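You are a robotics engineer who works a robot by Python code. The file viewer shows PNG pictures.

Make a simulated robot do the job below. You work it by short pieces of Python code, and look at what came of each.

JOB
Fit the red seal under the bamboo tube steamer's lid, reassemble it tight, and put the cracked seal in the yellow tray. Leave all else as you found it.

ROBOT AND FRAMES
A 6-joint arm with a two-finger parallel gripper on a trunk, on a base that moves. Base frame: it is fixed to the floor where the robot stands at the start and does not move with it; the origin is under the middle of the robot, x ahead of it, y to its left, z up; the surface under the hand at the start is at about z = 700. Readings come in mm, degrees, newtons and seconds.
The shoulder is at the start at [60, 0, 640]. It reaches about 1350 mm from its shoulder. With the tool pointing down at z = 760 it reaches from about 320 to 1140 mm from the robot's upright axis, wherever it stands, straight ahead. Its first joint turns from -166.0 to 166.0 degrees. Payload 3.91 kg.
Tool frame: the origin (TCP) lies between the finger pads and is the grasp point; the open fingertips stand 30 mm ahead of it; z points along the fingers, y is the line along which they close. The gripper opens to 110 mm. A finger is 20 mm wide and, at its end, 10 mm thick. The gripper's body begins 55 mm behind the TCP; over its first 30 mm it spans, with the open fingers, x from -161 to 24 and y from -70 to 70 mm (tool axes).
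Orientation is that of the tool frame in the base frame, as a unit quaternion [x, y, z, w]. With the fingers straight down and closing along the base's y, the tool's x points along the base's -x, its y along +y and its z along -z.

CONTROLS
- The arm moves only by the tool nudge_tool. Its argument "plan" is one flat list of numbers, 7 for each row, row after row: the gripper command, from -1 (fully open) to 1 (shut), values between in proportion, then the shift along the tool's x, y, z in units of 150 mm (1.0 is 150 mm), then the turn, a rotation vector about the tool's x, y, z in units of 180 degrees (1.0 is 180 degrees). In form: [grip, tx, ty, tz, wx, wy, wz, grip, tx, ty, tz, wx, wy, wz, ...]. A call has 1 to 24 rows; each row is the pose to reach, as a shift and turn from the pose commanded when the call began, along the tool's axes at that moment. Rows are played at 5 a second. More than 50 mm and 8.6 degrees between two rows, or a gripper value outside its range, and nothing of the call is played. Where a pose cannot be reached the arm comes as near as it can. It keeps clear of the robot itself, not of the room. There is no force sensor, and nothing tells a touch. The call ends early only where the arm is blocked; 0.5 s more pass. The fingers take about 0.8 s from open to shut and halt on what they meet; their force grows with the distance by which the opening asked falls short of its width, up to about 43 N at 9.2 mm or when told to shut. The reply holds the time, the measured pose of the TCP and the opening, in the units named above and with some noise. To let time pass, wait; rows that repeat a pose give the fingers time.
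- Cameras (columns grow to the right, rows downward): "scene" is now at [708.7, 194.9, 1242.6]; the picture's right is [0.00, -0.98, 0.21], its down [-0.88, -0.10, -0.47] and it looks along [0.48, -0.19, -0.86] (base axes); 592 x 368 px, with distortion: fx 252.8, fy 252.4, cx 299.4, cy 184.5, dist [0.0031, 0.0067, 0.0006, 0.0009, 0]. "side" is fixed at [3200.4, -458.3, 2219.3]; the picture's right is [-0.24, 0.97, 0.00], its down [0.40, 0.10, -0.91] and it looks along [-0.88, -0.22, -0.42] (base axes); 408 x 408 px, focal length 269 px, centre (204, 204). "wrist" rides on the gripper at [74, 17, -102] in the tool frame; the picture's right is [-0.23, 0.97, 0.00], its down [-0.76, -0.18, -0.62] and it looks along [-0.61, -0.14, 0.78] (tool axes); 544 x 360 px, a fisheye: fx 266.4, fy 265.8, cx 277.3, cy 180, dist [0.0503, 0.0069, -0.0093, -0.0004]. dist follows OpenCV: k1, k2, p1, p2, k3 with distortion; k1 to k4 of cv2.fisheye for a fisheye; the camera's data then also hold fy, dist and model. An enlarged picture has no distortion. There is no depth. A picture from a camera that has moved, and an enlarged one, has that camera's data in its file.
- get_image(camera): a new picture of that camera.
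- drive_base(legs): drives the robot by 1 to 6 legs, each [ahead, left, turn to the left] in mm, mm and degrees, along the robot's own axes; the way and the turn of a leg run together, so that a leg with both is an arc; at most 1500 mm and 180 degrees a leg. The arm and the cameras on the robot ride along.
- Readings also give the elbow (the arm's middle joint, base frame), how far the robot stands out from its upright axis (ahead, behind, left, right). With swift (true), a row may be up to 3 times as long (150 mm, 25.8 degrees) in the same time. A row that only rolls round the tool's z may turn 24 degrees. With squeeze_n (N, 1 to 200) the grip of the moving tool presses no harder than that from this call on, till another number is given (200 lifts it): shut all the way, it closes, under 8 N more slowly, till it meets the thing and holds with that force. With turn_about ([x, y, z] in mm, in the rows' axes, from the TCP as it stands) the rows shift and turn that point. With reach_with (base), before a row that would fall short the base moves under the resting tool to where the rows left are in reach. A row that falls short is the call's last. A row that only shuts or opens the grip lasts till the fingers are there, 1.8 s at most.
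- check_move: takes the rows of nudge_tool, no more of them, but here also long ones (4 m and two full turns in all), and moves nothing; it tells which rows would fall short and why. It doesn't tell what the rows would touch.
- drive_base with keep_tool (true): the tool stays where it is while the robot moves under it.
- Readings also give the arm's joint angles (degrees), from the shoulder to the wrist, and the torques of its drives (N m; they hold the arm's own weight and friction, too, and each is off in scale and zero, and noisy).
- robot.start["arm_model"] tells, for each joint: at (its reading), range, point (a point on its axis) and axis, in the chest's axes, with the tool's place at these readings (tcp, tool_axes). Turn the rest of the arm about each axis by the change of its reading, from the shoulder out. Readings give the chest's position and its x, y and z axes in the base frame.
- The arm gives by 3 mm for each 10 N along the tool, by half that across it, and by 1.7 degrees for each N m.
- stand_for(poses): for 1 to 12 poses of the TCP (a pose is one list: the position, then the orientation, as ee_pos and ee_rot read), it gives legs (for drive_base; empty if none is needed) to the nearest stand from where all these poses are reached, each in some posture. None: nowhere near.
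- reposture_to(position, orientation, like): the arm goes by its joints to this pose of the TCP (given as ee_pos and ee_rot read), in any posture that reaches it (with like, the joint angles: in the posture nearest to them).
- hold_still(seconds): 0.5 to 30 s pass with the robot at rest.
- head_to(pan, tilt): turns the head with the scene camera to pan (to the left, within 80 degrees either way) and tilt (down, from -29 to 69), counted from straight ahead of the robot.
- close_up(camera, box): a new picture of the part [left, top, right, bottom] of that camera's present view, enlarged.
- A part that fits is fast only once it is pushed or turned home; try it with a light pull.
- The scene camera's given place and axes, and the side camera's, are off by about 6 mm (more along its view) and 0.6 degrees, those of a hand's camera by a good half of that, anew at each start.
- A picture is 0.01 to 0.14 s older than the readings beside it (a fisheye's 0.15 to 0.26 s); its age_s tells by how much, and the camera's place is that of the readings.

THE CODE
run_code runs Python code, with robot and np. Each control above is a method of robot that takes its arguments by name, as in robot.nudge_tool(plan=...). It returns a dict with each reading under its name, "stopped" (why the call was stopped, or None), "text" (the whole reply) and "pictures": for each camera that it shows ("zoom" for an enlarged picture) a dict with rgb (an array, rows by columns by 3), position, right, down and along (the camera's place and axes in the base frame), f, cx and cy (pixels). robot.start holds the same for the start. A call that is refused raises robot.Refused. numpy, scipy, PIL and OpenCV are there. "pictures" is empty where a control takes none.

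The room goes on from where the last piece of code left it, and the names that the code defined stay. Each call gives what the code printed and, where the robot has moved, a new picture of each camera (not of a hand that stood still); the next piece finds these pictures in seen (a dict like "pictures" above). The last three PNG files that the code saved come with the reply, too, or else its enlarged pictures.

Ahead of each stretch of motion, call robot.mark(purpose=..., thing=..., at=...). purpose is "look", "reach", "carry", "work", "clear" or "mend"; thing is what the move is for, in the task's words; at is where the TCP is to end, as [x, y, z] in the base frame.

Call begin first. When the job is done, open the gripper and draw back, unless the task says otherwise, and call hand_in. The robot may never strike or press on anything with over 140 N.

Request:
begin()

```text
The code runs in /workdir/runs/start0.
t: 0.0
ee_pos: [555.3, 210.2, 1182.2]
ee_rot: [-0.001, 1.0, 0.0, -0.001]
width: 109.9
joint angles: [-23.0, -3.6, 0.0, 82.0, 0.0, 101.6, 23.0]
joint torques: [1.45, -19.98, 0.14, -18.44, 0.02, -0.26, -0.17]
elbow: [66.1, 1.6, 1235.6]
robot x, y, heading: [2.8, 2.0, 0.1]
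stands out: [719.0, 305.0, 305.0, 305.0]
chest position: [61.3, 0.1, 638.5]
chest axes: [[1.0, 0.0, -0.0025], [0.0, 1.0, -0.0007], [0.0025, 0.0007, 1.0]]
head pan, tilt: [-12.2, -28.6]
at 0 s; pictures: scene, wrist, side
```

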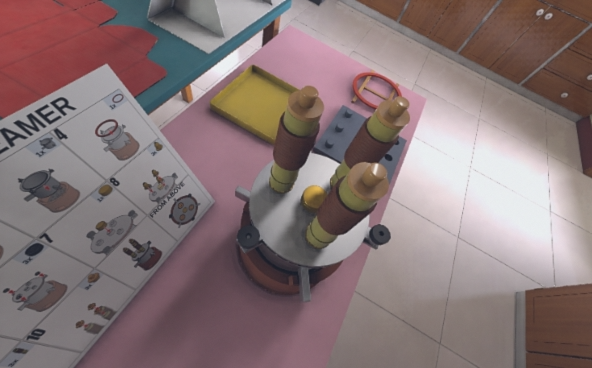

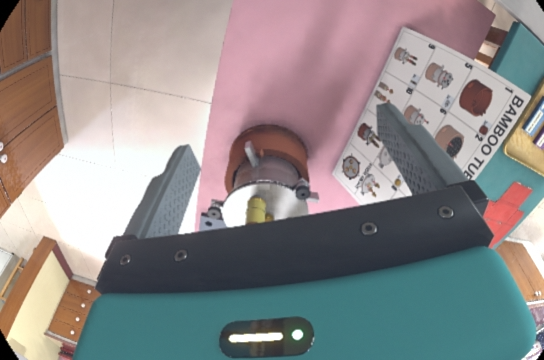

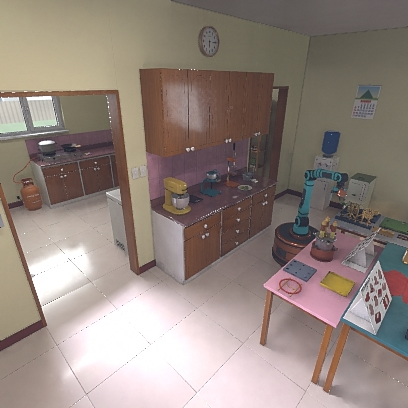

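```python
import pprint
s=robot.start
print(s.keys())
print(s['text'])
pprint.pprint(s['arm_model'])
for k,v in s['pictures'].items():
    print(k,{a:(b if a!='rgb' else b.shape) for a,b in v.items()})
from PIL import Image
def cu(cam,box,name):
    r=robot.close_up(camera=cam,box=box)
    p=r['pictures']['zoom']
    Image.fromarray(p['rgb']).save(name)
    return p
z1=cu('scene',[0,60,220,368],'z1.png')
z2=cu('scene',[220,70,420,310],'z2.png')
z3=cu('wrist',[330,20,544,220],'z3.png')
print({a:(b if a!='rgb' else b.shape) for a,b in z1.items()})
```

```text
dict_keys(['stopped', 'text', 't', 'ee_pos', 'ee_rot', 'width', 'joint angles', 'joint torques', 'elbow', 'robot x, y, heading', 'stands out', 'chest position', 'chest axes', 'head pan, tilt', 'pictures', 'arm_model'])
t: 0.0
ee_pos: [555.3, 210.2, 1182.2]
ee_rot: [-0.001, 1.0, 0.0, -0.001]
width: 109.9
joint angles: [-23.0, -3.6, 0.0, 82.0, 0.0, 101.6, 23.0]
joint torques: [1.45, -19.98, 0.14, -18.44, 0.02, -0.26, -0.17]
elbow: [66.1, 1.6, 1235.6]
robot x, y, heading: [2.8, 2.0, 0.1]
stands out: [719.0, 305.0, 305.0, 305.0]
chest position: [61.3, 0.1, 638.5]
chest axes: [[1.0, 0.0, -0.0025], [0.0, 1.0, -0.0007], [0.0025, 0.0007, 1.0]]
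head pan, tilt: [-12.2, -28.6]
{'at': [-23.03, -3.64, 0.0, 81.99, -0.04, 101.58, 23.02],
 'axis': [[0.0025, 0.0007, -1.0],
          [-0.3912, 0.9203, -0.0004],
          [0.0, 0.0, 0.0],
          [-0.3912, 0.9203, -0.0004],
          [0.9008, 0.383, 0.2045],
          [-0.3911, 0.9203, -0.001],
          [0.0039, 0.0006, -1.0]],
 'point': [[-1.2, -0.3, -149.3],
           [-1.6, -0.4, 0.7],
           [-12.4, -5.0, 178.1],
           [4.7, 2.5, 595.2],
           [153.7, 65.9, 676.3],
           [488.9, 208.4, 752.4],
           [489.2, 208.5, 682.4]],
 'range': [[-164.0, 164.0],
           [-84.0, 118.0],
           [0.0, 0.0],
           [2.0, 147.0],
           [-164.0, 164.0],
           [-115.0, 115.0],
           [-172.0, 172.0]],
 'slides': [False, False, False, False, False, False, False],
 'tcp': [489.7, 208.5, 547.4],
 'tool_axes': [[-1.0, 0.0, -0.0039],
               [0.0, 1.0, 0.0006],
               [0.0039, 0.0006, -1.0]]}
scene {'position': array([ 708.7,  194.9, 1242.6]), 'right': array([ 2.000e-04, -9.773e-01,  2.119e-01]), 'down': array([-0.8781, -0.1016, -0.4676]), 'along': array([ 0.4785, -0.1859, -0.8582]), 'f': 252.8, 'cx': 299.4, 'cy': 184.5, 'fy': 252.4, 'dist': array([0.0031, 0.0067, 0.0006, 0.0009, 0.    ]), 'model': 'radial', 'age_s': 0.035, 'rgb': (368, 592, 3)}
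wrist {'position': array([ 483. ,  228.2, 1285.2]), 'right': array([ 0.2271,  0.9738, -0.002 ]), 'down': array([ 0.7624, -0.1764,  0.6226]), 'along': array([ 0.6061, -0.1429, -0.7825]), 'f': 266.4, 'cx': 277.3, 'cy': 180.0, 'fy': 265.8, 'dist': array([ 0.0503,  0.0069, -0.0093, -0.0004]), 'model': 'fisheye', 'age_s': 0.198, 'rgb': (360, 544, 3)}
side {'position': array([3200.4, -458.3, 2219.3]), 'right': array([-0.2418,  0.9703,  0.    ]), 'down': array([ 0.4043,  0.1008, -0.9091]), 'along': array([-0.8821, -0.2198, -0.4167]), 'f': 268.8, 'cx': 204.0, 'cy': 204.0, 'age_s': 0.031, 'rgb': (408, 408, 3)}
{'position': array([ 708.7,  194.9, 1242.6]), 'right': array([ 2.000e-04, -9.773e-01,  2.119e-01]), 'down': array([-0.8781, -0.1016, -0.4676]), 'along': array([ 0.4785, -0.1859, -0.8582]), 'f': 306.9, 'cx': 359.8, 'cy': 151.2, 'age_s': 0.035, 'rgb': (373, 592, 3)}
at 0 s; pictures: z1.png, z2.png, z3.png
```

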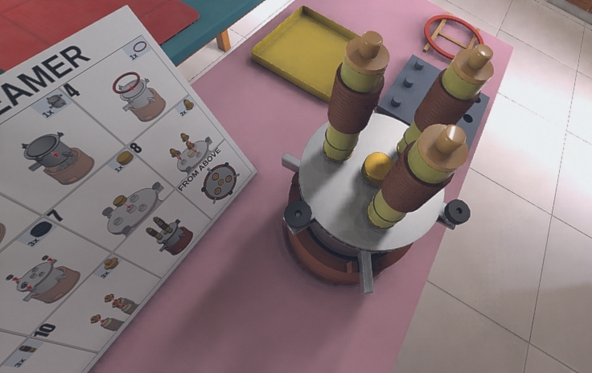

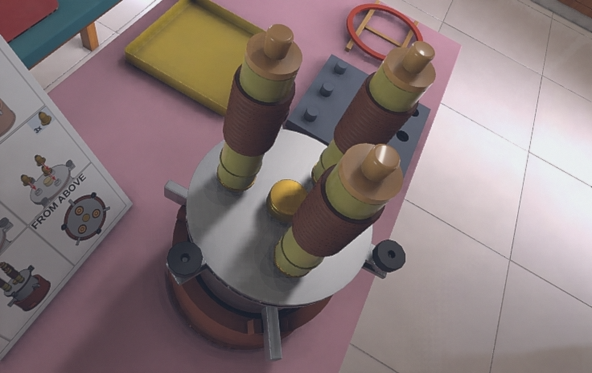

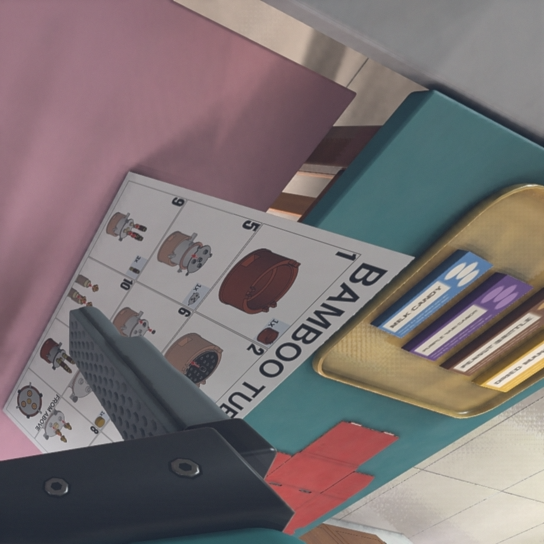

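```python
z1=cu('side',[270,150,408,320],'z1.png')
z2=cu('scene',[60,80,210,230],'z2.png')
z3=cu('scene',[0,160,130,290],'z3.png')
```

```text
at 0 s; pictures: z1.png, z2.png, z3.png
```

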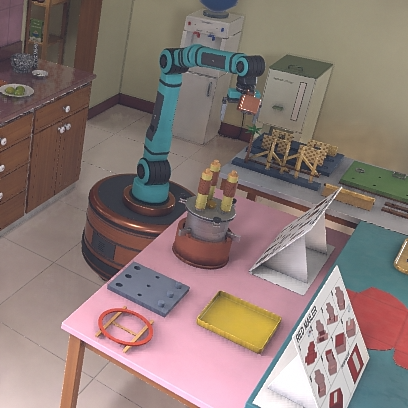

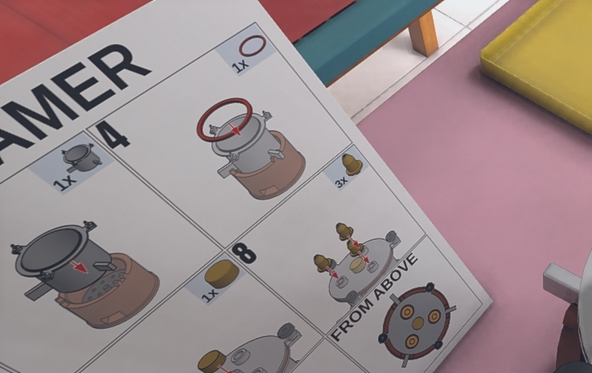

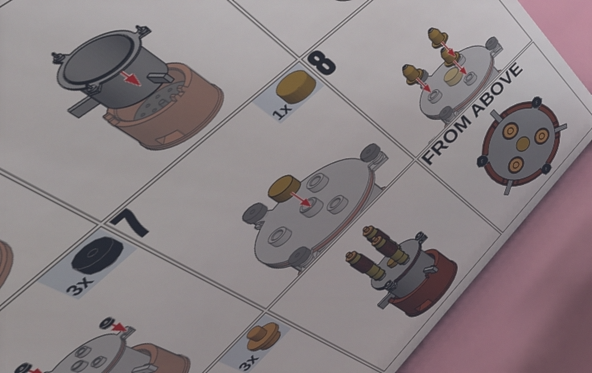

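```python
z1=cu('side',[295,160,365,230],'z1.png')
z2=cu('scene',[0,240,130,368],'z2.png')
z3=cu('wrist',[385,35,465,115],'z3.png')
```

```text
at 0 s; pictures: z1.png, z2.png, z3.png
```

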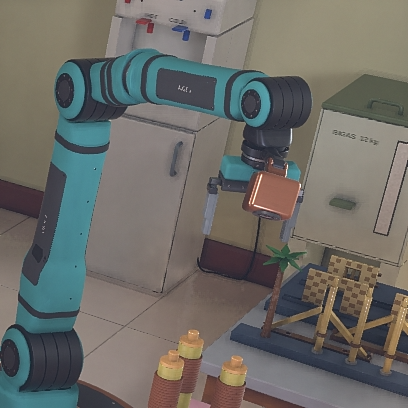

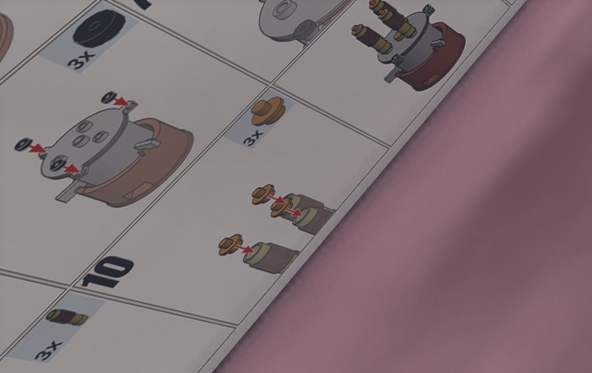

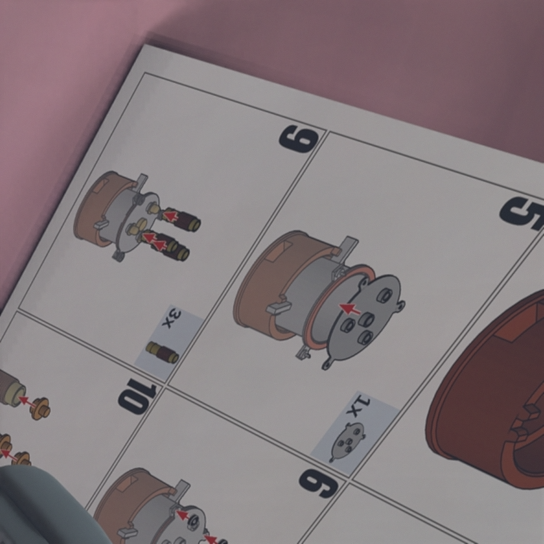

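```python
z1=cu('scene',[225,180,320,260],'z1.png')
z2=cu('scene',[310,200,405,270],'z2.png')
z3=cu('wrist',[190,120,330,240],'z3.png')
```

```text
at 0 s; pictures: z1.png, z2.png, z3.png
```

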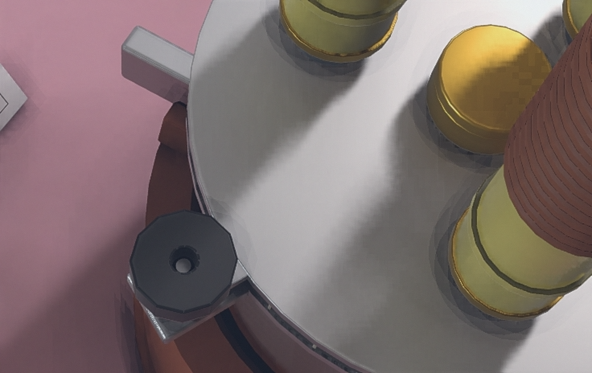

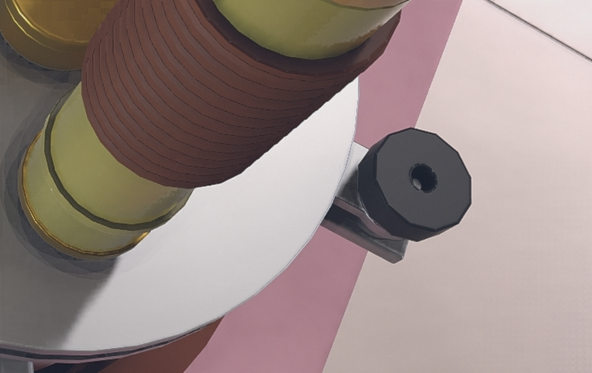

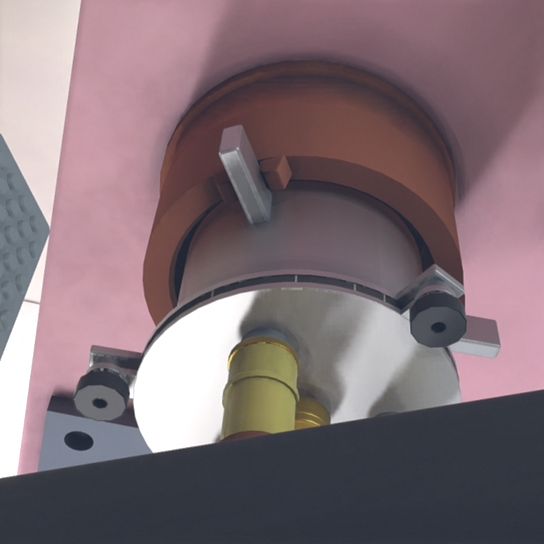

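```python
z1=cu('side',[272,252,332,312],'z1.png')
z2=cu('scene',[320,60,420,150],'z2.png')
z3=cu('side',[300,210,355,265],'z3.png')
```

```text
at 0 s; pictures: z1.png, z2.png, z3.png
```

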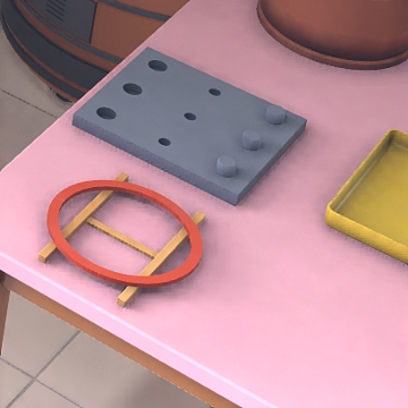

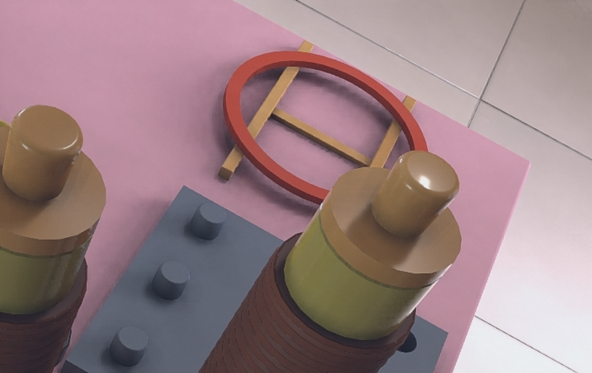

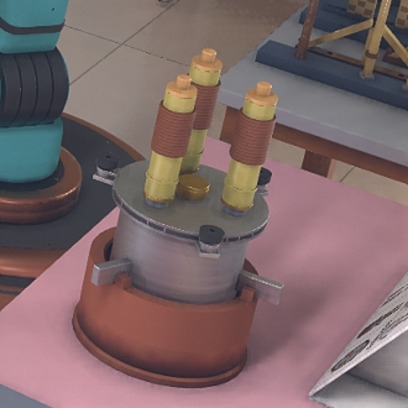

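```python
import cv2
from scipy.spatial.transform import Rotation as Rot
from scipy.optimize import least_squares
np.set_printoptions(precision=1,suppress=True)
def ray(p,u,v):
    fy=p.get('fy',p['f'])
    m=p.get('model',None)
    if m=='fisheye':
        K=np.array([[p['f'],0,p['cx']],[0,fy,p['cy']],[0,0,1]])
        xy=cv2.fisheye.undistortPoints(np.array([[[u,v]]],float),K,np.array(p['dist'],float))[0,0]
    elif m=='radial':
        K=np.array([[p['f'],0,p['cx']],[0,fy,p['cy']],[0,0,1]])
        xy=cv2.undistortPoints(np.array([[[u,v]]],float),K,np.array(p['dist'],float))[0,0]
    else:
        xy=[(u-p['cx'])/p['f'],(v-p['cy'])/fy]
    d=xy[0]*np.array(p['right'])+xy[1]*np.array(p['down'])+np.array(p['along'])
    return np.array(p['position'],float),d/np.linalg.norm(d)
def proj(p,X):
    X=np.atleast_2d(np.array(X,float))-p['position']
    c=np.stack([X@p['right'],X@p['down'],X@p['along']],1)
    fy=p.get('fy',p['f']); m=p.get('model',None)
    K=np.array([[p['f'],0,p['cx']],[0,fy,p['cy']],[0,0,1]])
    if m=='fisheye':
        return cv2.fisheye.projectPoints(c[None],np.zeros(3),np.zeros(3),K,np.array(p['dist'],float))[0][0]
    if m=='radial':
        return cv2.projectPoints(c,np.zeros(3),np.zeros(3),K,np.array(p['dist'],float))[0][:,0]
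    return np.stack([p['cx']+p['f']*c[:,0]/c[:,2],p['cy']+fy*c[:,1]/c[:,2]],1)
def tri(*obs):
    A=np.zeros((3,3));b=np.zeros(3);R=[]
    for p,u,v in obs:
        o,d=ray(p,u,v);M=np.eye(3)-np.outer(d,d);A+=M;b+=M@o;R.append((o,M))
    X=np.linalg.solve(A,b)
    return X,np.array([np.linalg.norm(M@(X-o)) for o,M in R])
def onz(p,u,v,z):
    o,d=ray(p,u,v);return o+d*(z-o[2])/d[2]
sd_rack,sc_seal,sd_st=z1,z2,z3
sc_st=cu('scene',[220,70,420,310],'a.png')
wr_st=cu('wrist',[190,120,330,240],'b.png')
for n,a,b in [('A',(209,52),(381,157)),('B',(184,78),(424,52)),('C',(263,87),(279,35)),('N1',(107,162),(391,253)),('N2',(264,172),(185,257)),('cap',(194,182),(287,196))]:
    print(n,*tri((sd_st,*a),(sc_st,*b)))
print('N1',*tri((wr_st,100,403),(sc_st,391,253)))
print('N2',*tri((wr_st,438,327),(sc_st,185,257)))
print('N1',*tri((wr_st,100,403),(sd_st,107,162)))
print('N2',*tri((wr_st,438,327),(sd_st,264,172)))
for n,a,b in [('peg3',(226,161),(209,213)),('peg2',(251,136),(172,274)),('peg1',(275,110),(130,341)),('rackc',(238,196),(184,186)),('stick',(121,302),(306,43))]:
    print(n,*tri((sd_rack,*a),(sc_seal,*b)))
```

```text
A [ 812.1  108.5 1092.3] [5.2 5.2]
B [ 891.9   68.2 1092.6] [5.3 5.3]
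C [ 890.4  157.  1088.9] [4.4 4.4]
N1 [821.1  15.3 929. ] [5.8 5.8]
N2 [805.8 199.5 929.6] [7.9 7.9]
cap [864.4 111.6 936.6] [4.1 4.1]
N1 [818.9  15.5 927.6] [6.2 6.2]
N2 [806.  195.9 924.1] [4.1 4.1]
N1 [818.7  21.  924.4] [0.2 0.2]
N2 [804.1 204.1 928.2] [4. 4.]
peg3 [1253.7  -67.2  735.5] [3.2 3.2]
peg2 [1192.9  -33.4  733.8] [1.5 1.5]
peg1 [1130.5    1.   733.7] [0.7 0.7]
rackc [1295.2  -56.3  718.9] [1.2 1.2]
stick [1505.2 -195.2  709.5] [5.9 5.9]
at 0 s; pictures: a.png, b.png
```

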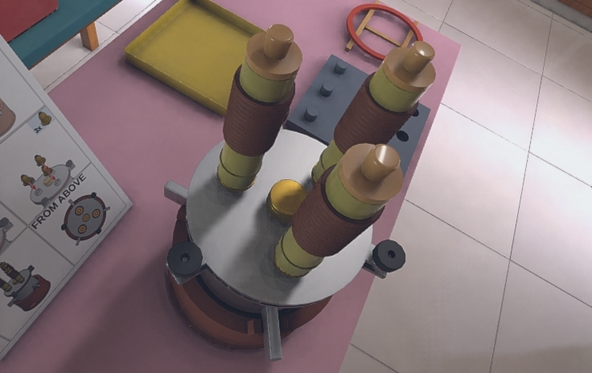

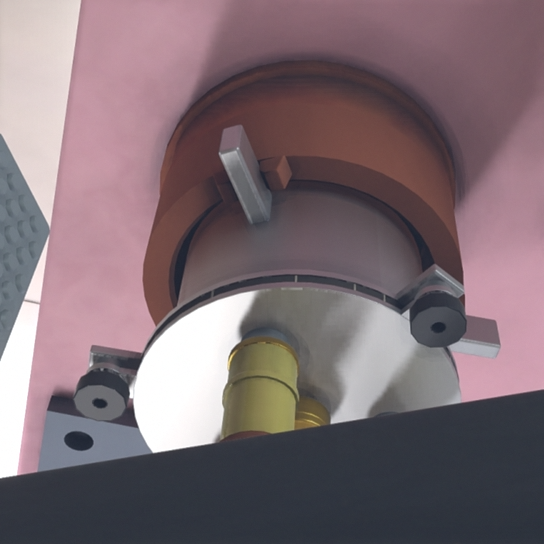

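```python
def ortho(p,z,x0,x1,y0,y1,res=2.0,grid=100,name=None):
    xs=np.arange(x1,x0,-res);ys=np.arange(y1,y0,-res)
    X,Y=np.meshgrid(xs,ys,indexing='ij')
    P=np.stack([X.ravel(),Y.ravel(),np.full(X.size,z)],1)
    uv=proj(p,P).astype(np.float32)
    bad=((P-p['position'])@p['along'])<=0
    uv[bad]=-1
    im=cv2.remap(p['rgb'],uv[:,0].reshape(X.shape),uv[:,1].reshape(X.shape),cv2.INTER_CUBIC).copy()
    if grid:
        for x in np.arange(np.ceil(x0/grid)*grid,x1,grid):
            r=int(round((x1-x)/res));cv2.line(im,(0,r),(im.shape[1],r),(0,255,255),1);cv2.putText(im,str(int(x)),(2,r-2),0,0.4,(255,255,255),1)
        for y in np.arange(np.ceil(y0/grid)*grid,y1,grid):
            c=int(round((y1-y)/res));cv2.line(im,(c,0),(c,im.shape[0]),(0,255,255),1);cv2.putText(im,str(int(y)),(c+2,12),0,0.4,(255,255,255),1)
    if name: Image.fromarray(im).save(name)
    return im
sd_t=cu('side',[255,205,385,335],'a.png')
P0=robot.start['pictures']
ortho(sd_t,700,200,1900,-700,900,2.0,200,'o1.png')
ortho(P0['scene'],700,200,1900,-700,900,2.0,200,'o2.png')
ortho(P0['side'],0,-600,2200,-2000,900,3.5,200,'o3.png');
```

```text
at 0 s; pictures: o1.png, o2.png, o3.png
```

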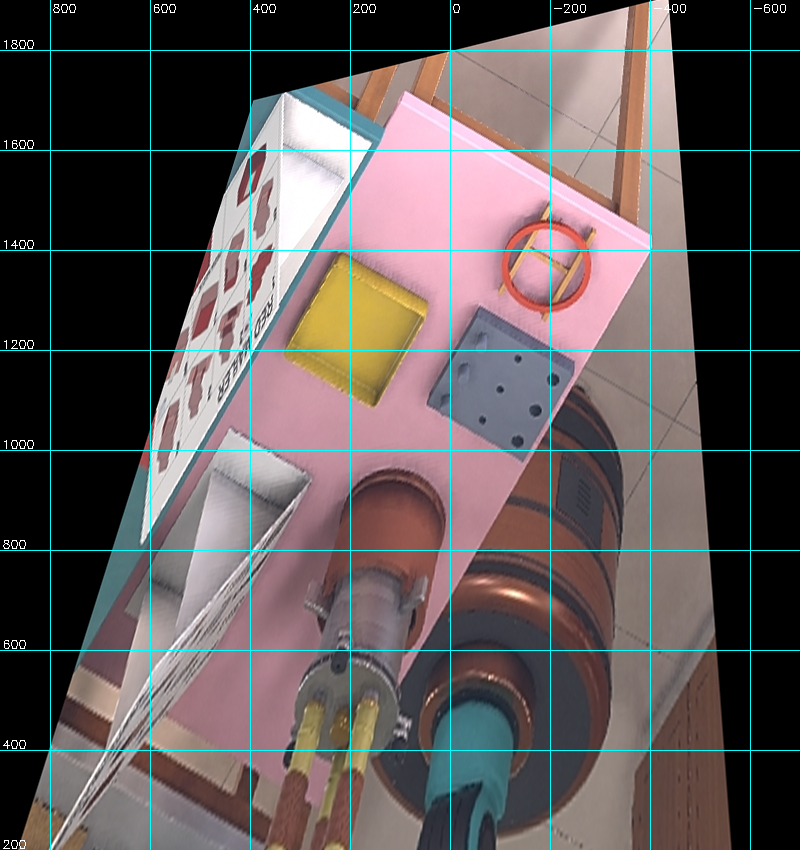

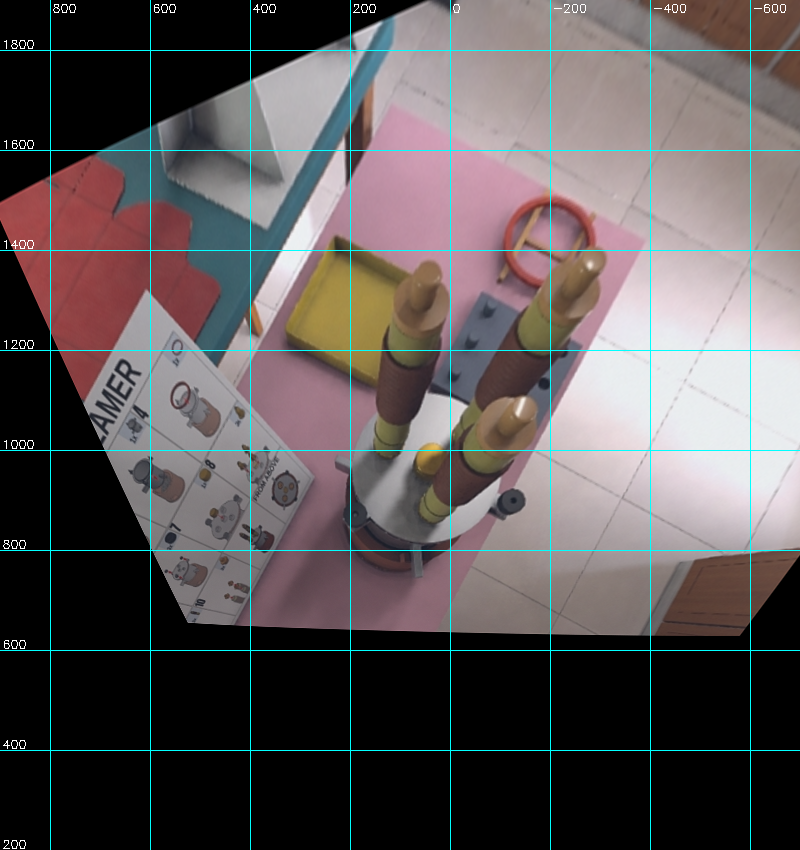

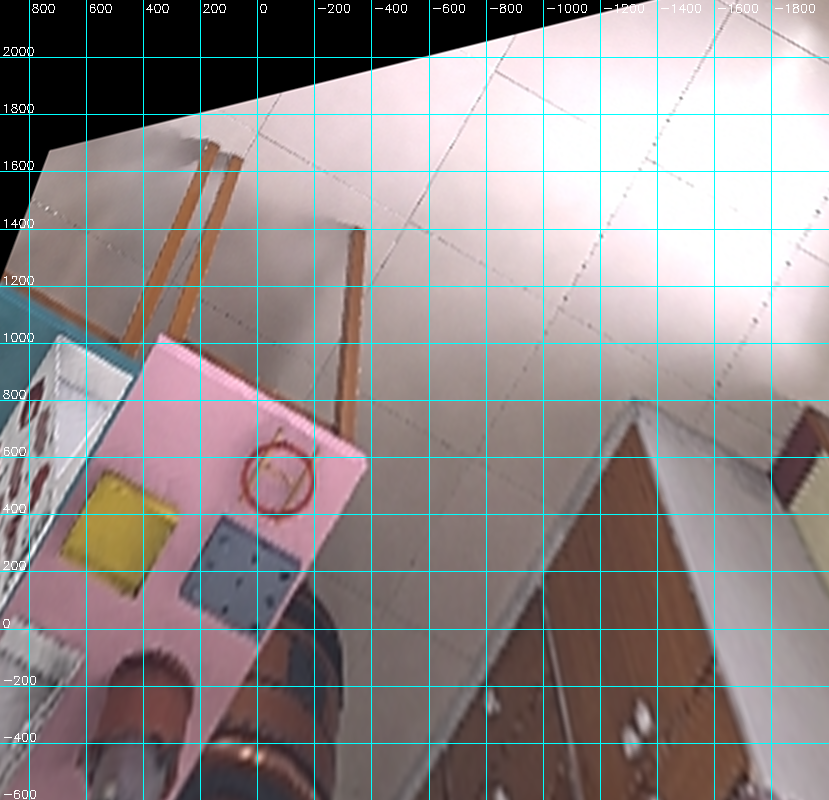

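```python
sd_a=cu('side',[335,215,395,275],'z1.png')
sc_a=cu('scene',[60,40,260,240],'z2.png')
wr_a=cu('wrist',[330,20,544,220],'z3.png')
```

```text
at 0 s; pictures: z1.png, z2.png, z3.png
```

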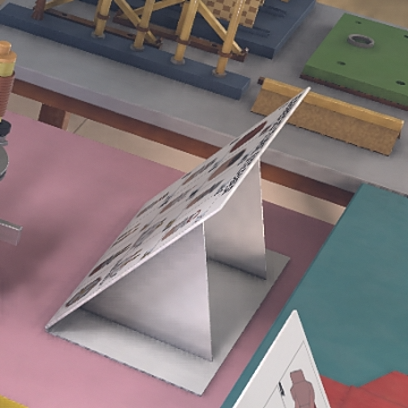

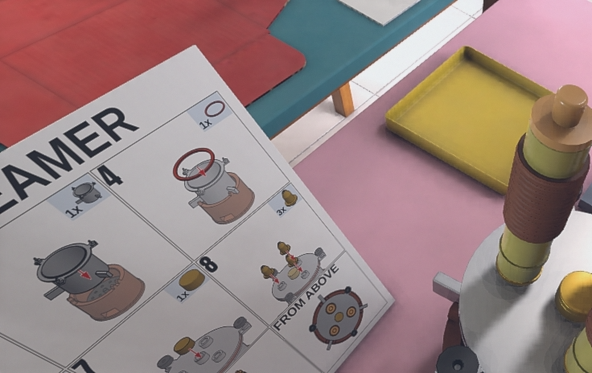

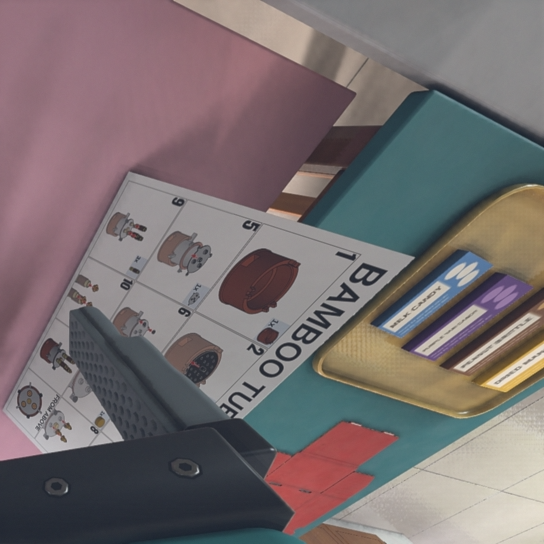

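```python
print('top far',*tri((sd_a,219,209),(sc_a,195,45)))
print('bot far',*tri((sd_a,45,328),(sc_a,396,300)))
print('top near',*tri((sd_a,309,88),(wr_a,415,257)))
print('bot near',onz(wr_a,129,172,702))
print('table corner',onz(wr_a,356,94,700))
for uv in [(213,101),(222,50),(231,2),(198,220)]: print('edge',onz(P0['wrist'],*uv,700))
for uv in [(425,98),(325,366),(372,240)]: print('edge',onz(P0['scene'],*uv,700))
for uv in [(62,325)]: pass
```

```text
top far [1024.4  408.1  962.6] [0.6 0.6]
bot far [947.2 273.1 702.5] [3.7 3.7]
top near [658.9 617.8 958.8] [2.2 2.2]
bot near [584.  481.1 702. ]
table corner [564.5 740.6 700. ]
edge [670.5  28.1 700. ]
edge [561.5  86.8 700. ]
edge [468.4 134.7 700. ]
edge [1042.3 -172.9  700. ]
edge [1421.1 -386.   700. ]
edge [639.3  29.7 700. ]
edge [881.  -99.5 700. ]
at 0 s; pictures: none, as the robot has not moved
```

```python
LOG=[]
def rec(r,tag):
    LOG.append((tag,r))
    global last
    last=r
    print(tag,'t',r['t'],'pos',r['ee_pos'],'rot',r['ee_rot'],'w',r['width'],'J',r['joint angles'],'stopped',r['stopped'])
    return r
def twist(dx,dy,th):
    t=np.radians(th);c=np.array([dx,dy])
    R=np.array([[np.cos(-t/2),-np.sin(-t/2)],[np.sin(-t/2),np.cos(-t/2)]])
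    return R@c*(t/2)/np.sin(t/2)
tw=twist(763,-543,61);print(tw)
robot.mark(purpose='reach',thing='bamboo tube',at=[850,45,1182])
r=rec(robot.head_to(pan=0,tilt=35),'head')
print(r['text'])
r=rec(robot.drive_base(legs=[[tw[0]/2,tw[1]/2,30.5]]),'drive1')
print(r['text'])
```

```text
[ 400.5 -896.9]
head t 1.7 pos [555.5, 210.0, 1182.0] rot [-0.001, 1.0, -0.001, -0.001] w 109.9 J [-23.0, -3.6, 0.0, 82.0, -0.1, 101.6, 23.0] stopped None
t: 1.7
ee_pos: [555.5, 210.0, 1182.0]
ee_rot: [-0.001, 1.0, -0.001, -0.001]
width: 109.9
joint angles: [-23.0, -3.6, 0.0, 82.0, -0.1, 101.6, 23.0]
joint torques: [1.48, -19.66, -0.12, -18.84, 0.05, -0.17, -0.26]
elbow: [66.1, 1.6, 1235.6]
robot x, y, heading: [2.8, 2.0, 0.1]
stands out: [666.0, 305.0, 305.0, 305.0]
chest position: [61.3, 0.1, 638.5]
chest axes: [[1.0, 0.0, -0.0025], [0.0, 1.0, -0.0007], [0.0025, 0.0007, 1.0]]
head pan, tilt: [-0.9, 30.0]
cut short: leg 1
drive1 t 4.7 pos [681.7, 86.0, 1182.2] rot [-0.261, 0.965, -0.001, 0.0] w 109.9 J [-23.0, -3.6, 0.0, 82.0, -0.1, 101.6, 23.0] stopped None
t: 4.7
ee_pos: [681.7, 86.0, 1182.2]
ee_rot: [-0.261, 0.965, -0.001, 0.0]
width: 109.9
joint angles: [-23.0, -3.6, 0.0, 82.0, -0.1, 101.6, 23.0]
joint torques: [1.85, -19.4, 0.11, -18.61, -0.07, -0.24, -0.26]
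elbow: [364.7, -337.6, 1233.3]
robot x, y, heading: [309.7, -374.6, 30.3]
stands out: [666.0, 305.0, 305.0, 305.0]
chest position: [360.9, -344.6, 639.5]
chest axes: [[0.8637, 0.5041, -0.0024], [-0.5041, 0.8637, -0.0008], [0.0017, 0.0019, 1.0]]
head pan, tilt: [-0.9, 30.0]
at 5 s; pictures: scene, wrist, side
```

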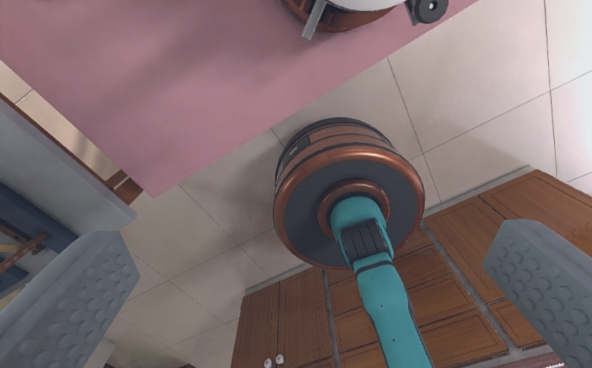

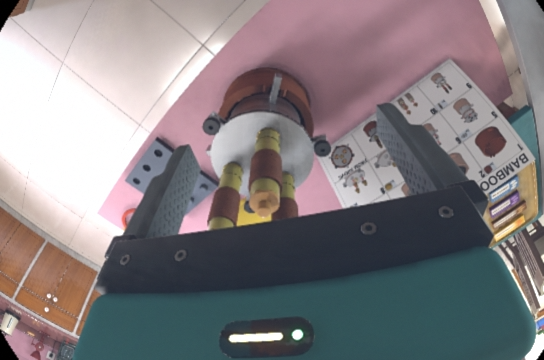

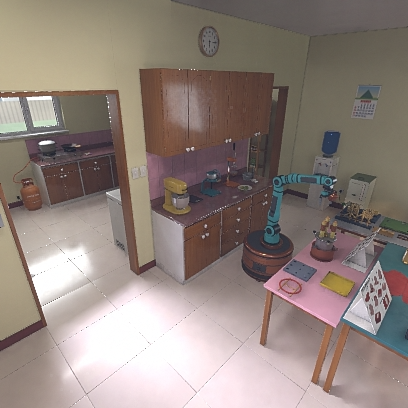

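```python
np.set_printoptions(precision=3,suppress=True)
def Tof(r):
    return np.array(r['ee_pos'],float),Rot.from_quat(r['ee_rot']).as_matrix()
def intool(r,p):
    t,R=Tof(r)
    return R.T@(p['position']-t),R.T@p['right'],R.T@p['down'],R.T@p['along']
for k in ['scene','wrist']:
    print(k,'start',*intool(robot.start,P0[k]))
    print(k,'now',*intool(last,seen[k]))
    print({a:b for a,b in seen[k].items() if a!='rgb'})
P1=dict(seen)
wr_1=cu('wrist',[190,50,350,230],'z1.png')
sd_1=cu('side',[295,160,365,230],'z2.png')
```

```text
scene start [-153.248  -15.607  -60.707] [ 0.002 -0.977 -0.212] [ 0.877 -0.1    0.469] [-0.48  -0.187  0.857]
scene now [-58.689  -1.449 -35.428] [-0.    -1.    -0.015] [ 0.866  0.007 -0.501] [ 0.501 -0.013  0.865]
{'position': array([ 733.1,  114.4, 1217.6]), 'right': array([ 0.504, -0.864,  0.017]), 'down': array([-0.751, -0.429,  0.501]), 'along': array([-0.426, -0.265, -0.865]), 'f': 252.8, 'cx': 299.4, 'cy': 184.5, 'fy': 252.4, 'dist': array([0.003, 0.007, 0.001, 0.001, 0.   ]), 'model': 'radial', 'age_s': 0.035}
wrist start [  72.47    18.145 -102.855] [-0.229  0.973  0.002] [-0.761 -0.178 -0.624] [-0.607 -0.144  0.781]
wrist now [  74.32    16.979 -102.494] [-0.229  0.974  0.001] [-0.764 -0.179 -0.621] [-0.604 -0.142  0.784]
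{'position': array([ 608.9,   63.4, 1284.7]), 'right': array([-0.293,  0.956, -0.003]), 'down': array([0.749, 0.232, 0.621]), 'along': array([ 0.594,  0.18 , -0.784]), 'f': 266.4, 'cx': 277.3, 'cy': 180.0, 'fy': 265.8, 'dist': array([ 0.05 ,  0.007, -0.009, -0.   ]), 'model': 'fisheye', 'age_s': 0.198}
at 5 s; pictures: z1.png, z2.png
```

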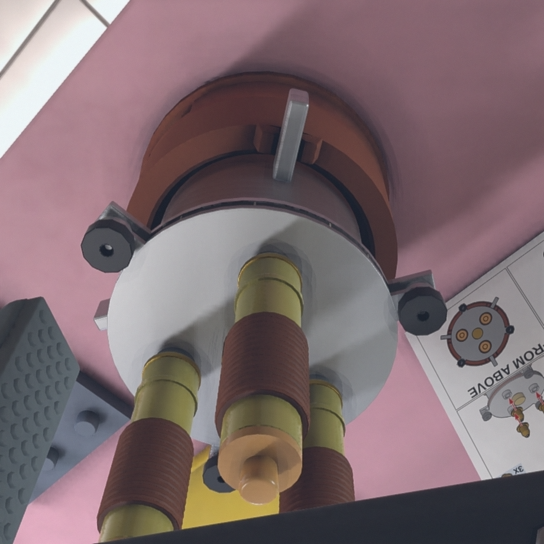

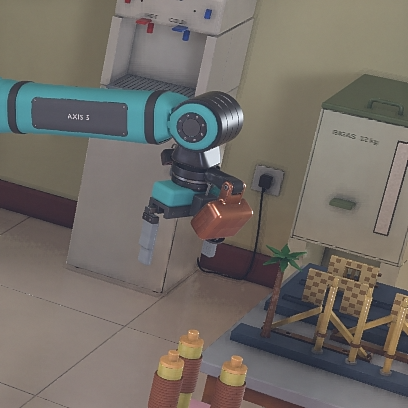

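```python
np.set_printoptions(precision=1,suppress=True)
r=rec(robot.head_to(pan=0,tilt=23),'head')
print(r['head pan, tilt'])
r=rec(robot.drive_base(legs=[[tw[0]/2,tw[1]/2,30.5]]),'drive2')
print(r['text'])
```

```text
head t 5.8 pos [682.0, 86.1, 1182.1] rot [-0.261, 0.965, -0.001, 0.0] w 109.9 J [-23.0, -3.6, 0.0, 82.0, -0.1, 101.6, 23.0] stopped None
[-0.1, 23.1]
drive2 t 8.9 pos [858.8, 39.0, 1182.0] rot [-0.504, 0.864, -0.001, 0.0] w 109.9 J [-23.0, -3.6, 0.0, 82.0, -0.1, 101.6, 23.0] stopped None
t: 8.9
ee_pos: [858.8, 39.0, 1182.0]
ee_rot: [-0.504, 0.864, -0.001, 0.0]
width: 109.9
joint angles: [-23.0, -3.6, 0.0, 82.0, -0.1, 101.6, 23.0]
joint torques: [1.82, -19.56, 0.5, -18.75, 0.07, -0.18, -0.26]
elbow: [799.4, -486.4, 1238.2]
robot x, y, heading: [766.8, -546.8, 60.4]
stands out: [670.0, 305.0, 305.0, 305.0]
chest position: [798.5, -493.7, 639.8]
chest axes: [[0.4922, 0.8705, -0.0025], [-0.8705, 0.4922, -0.0007], [0.0007, 0.0025, 1.0]]
head pan, tilt: [-0.1, 23.1]
at 9 s; pictures: scene, wrist, side
```

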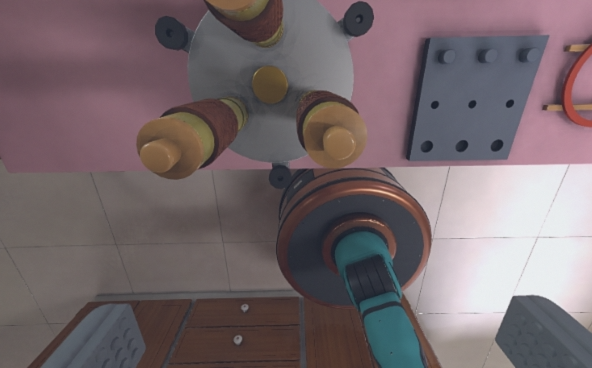

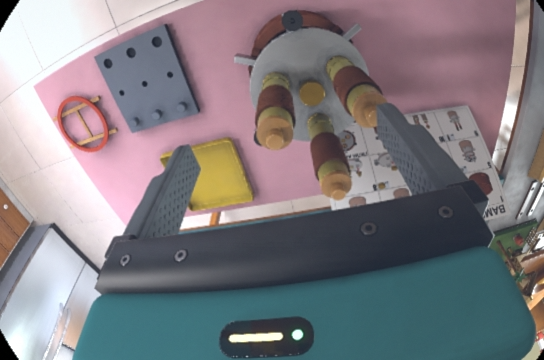

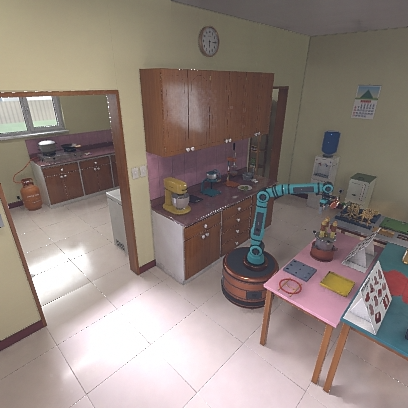

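```python
P2=dict(seen);R2=last
sc_2=cu('scene',[125,0,385,195],'z1.png')
wr_2=cu('wrist',[225,5,395,205],'z2.png')
sc_2r=cu('scene',[400,25,592,170],'z3.png')
for p in (sc_2,wr_2,sc_2r): print({a:b for a,b in p.items() if a!='rgb'})
```

```text
{'position': array([ 894.4,  101.1, 1214.9]), 'right': array([ 0.9, -0.5,  0. ]), 'down': array([-0.5, -0.8,  0.4]), 'along': array([-0.2, -0.3, -0.9]), 'f': 483.9, 'cx': 380.8, 'cy': 352.9, 'age_s': 0.05}
{'position': array([ 809.4,  -15.1, 1285.3]), 'right': array([-0.7,  0.7, -0. ]), 'down': array([0.5, 0.6, 0.6]), 'along': array([ 0.4,  0.5, -0.8]), 'f': 601.5, 'cx': 177.7, 'cy': 483.8, 'age_s': 0.18}
{'position': array([ 894.4,  101.1, 1214.9]), 'right': array([ 0.9, -0.5,  0. ]), 'down': array([-0.5, -0.8,  0.4]), 'along': array([-0.2, -0.3, -0.9]), 'f': 651.7, 'cx': -172.4, 'cy': 410.5, 'age_s': 0.05}
at 9 s; pictures: z1.png, z2.png, z3.png
```

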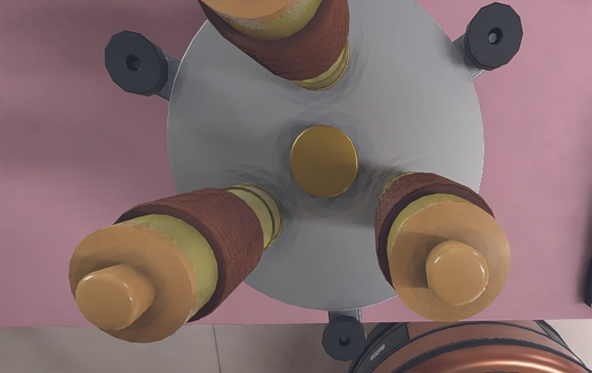

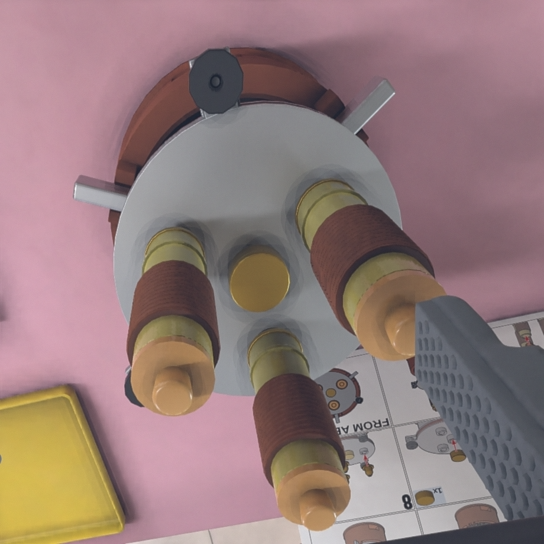

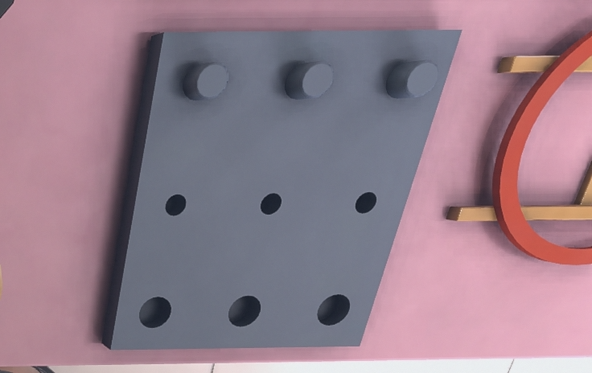

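```python
wr_2r=cu('wrist',[88,18,208,138],'z1.png')
wr_2s=cu('wrist',[45,85,125,165],'z2.png')
sd_2=cu('side',[295,175,365,245],'z3.png')
```

```text
at 9 s; pictures: z1.png, z2.png, z3.png
```

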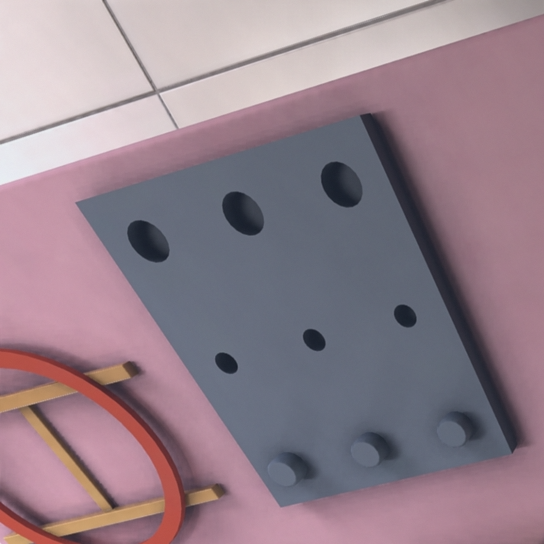

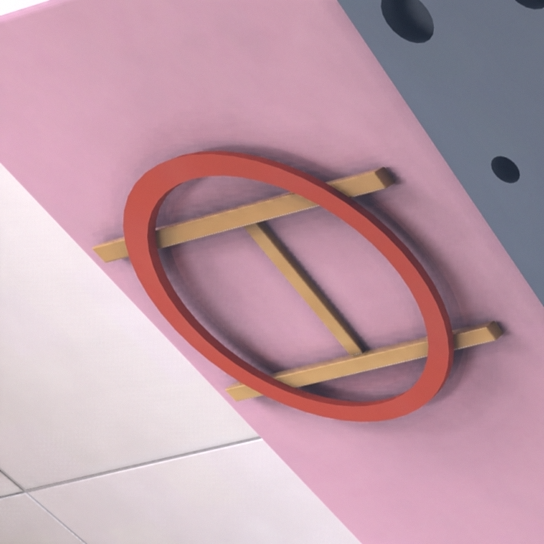

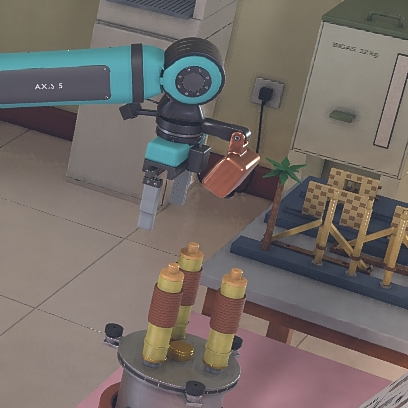

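```python
sc_fl=cu('scene',[60,295,170,368],'z1.png')
sc_fr=cu('scene',[480,285,592,360],'z2.png')
wr_fl=cu('wrist',[150,130,215,195],'a.png')
wr_fr=cu('wrist',[360,90,425,155],'b.png')
Image.fromarray(np.hstack([wr_fl['rgb'],wr_fr['rgb']])).save('z3.png')
t,R=Tof(R2)
for sy in (-1,1):
  for sx in (-1,1):
    X=t+R@np.array([sx*10,sy*55,30]);
    print(sx,sy,proj(sc_fl if sy>0 else sc_fr,X),proj(wr_fr if sy>0 else wr_fl,X))
```

```text
-1 -1 [[-24.7  -1.6]] [[405. 314.]]
1 -1 [[-97.2 212. ]] [[298.4 110.1]]
-1 1 [[356.7 -57. ]] [[107.6 367.1]]
1 1 [[433.1 163.3]] [[108.4 141.9]]
at 9 s; pictures: a.png, b.png, z3.png
```

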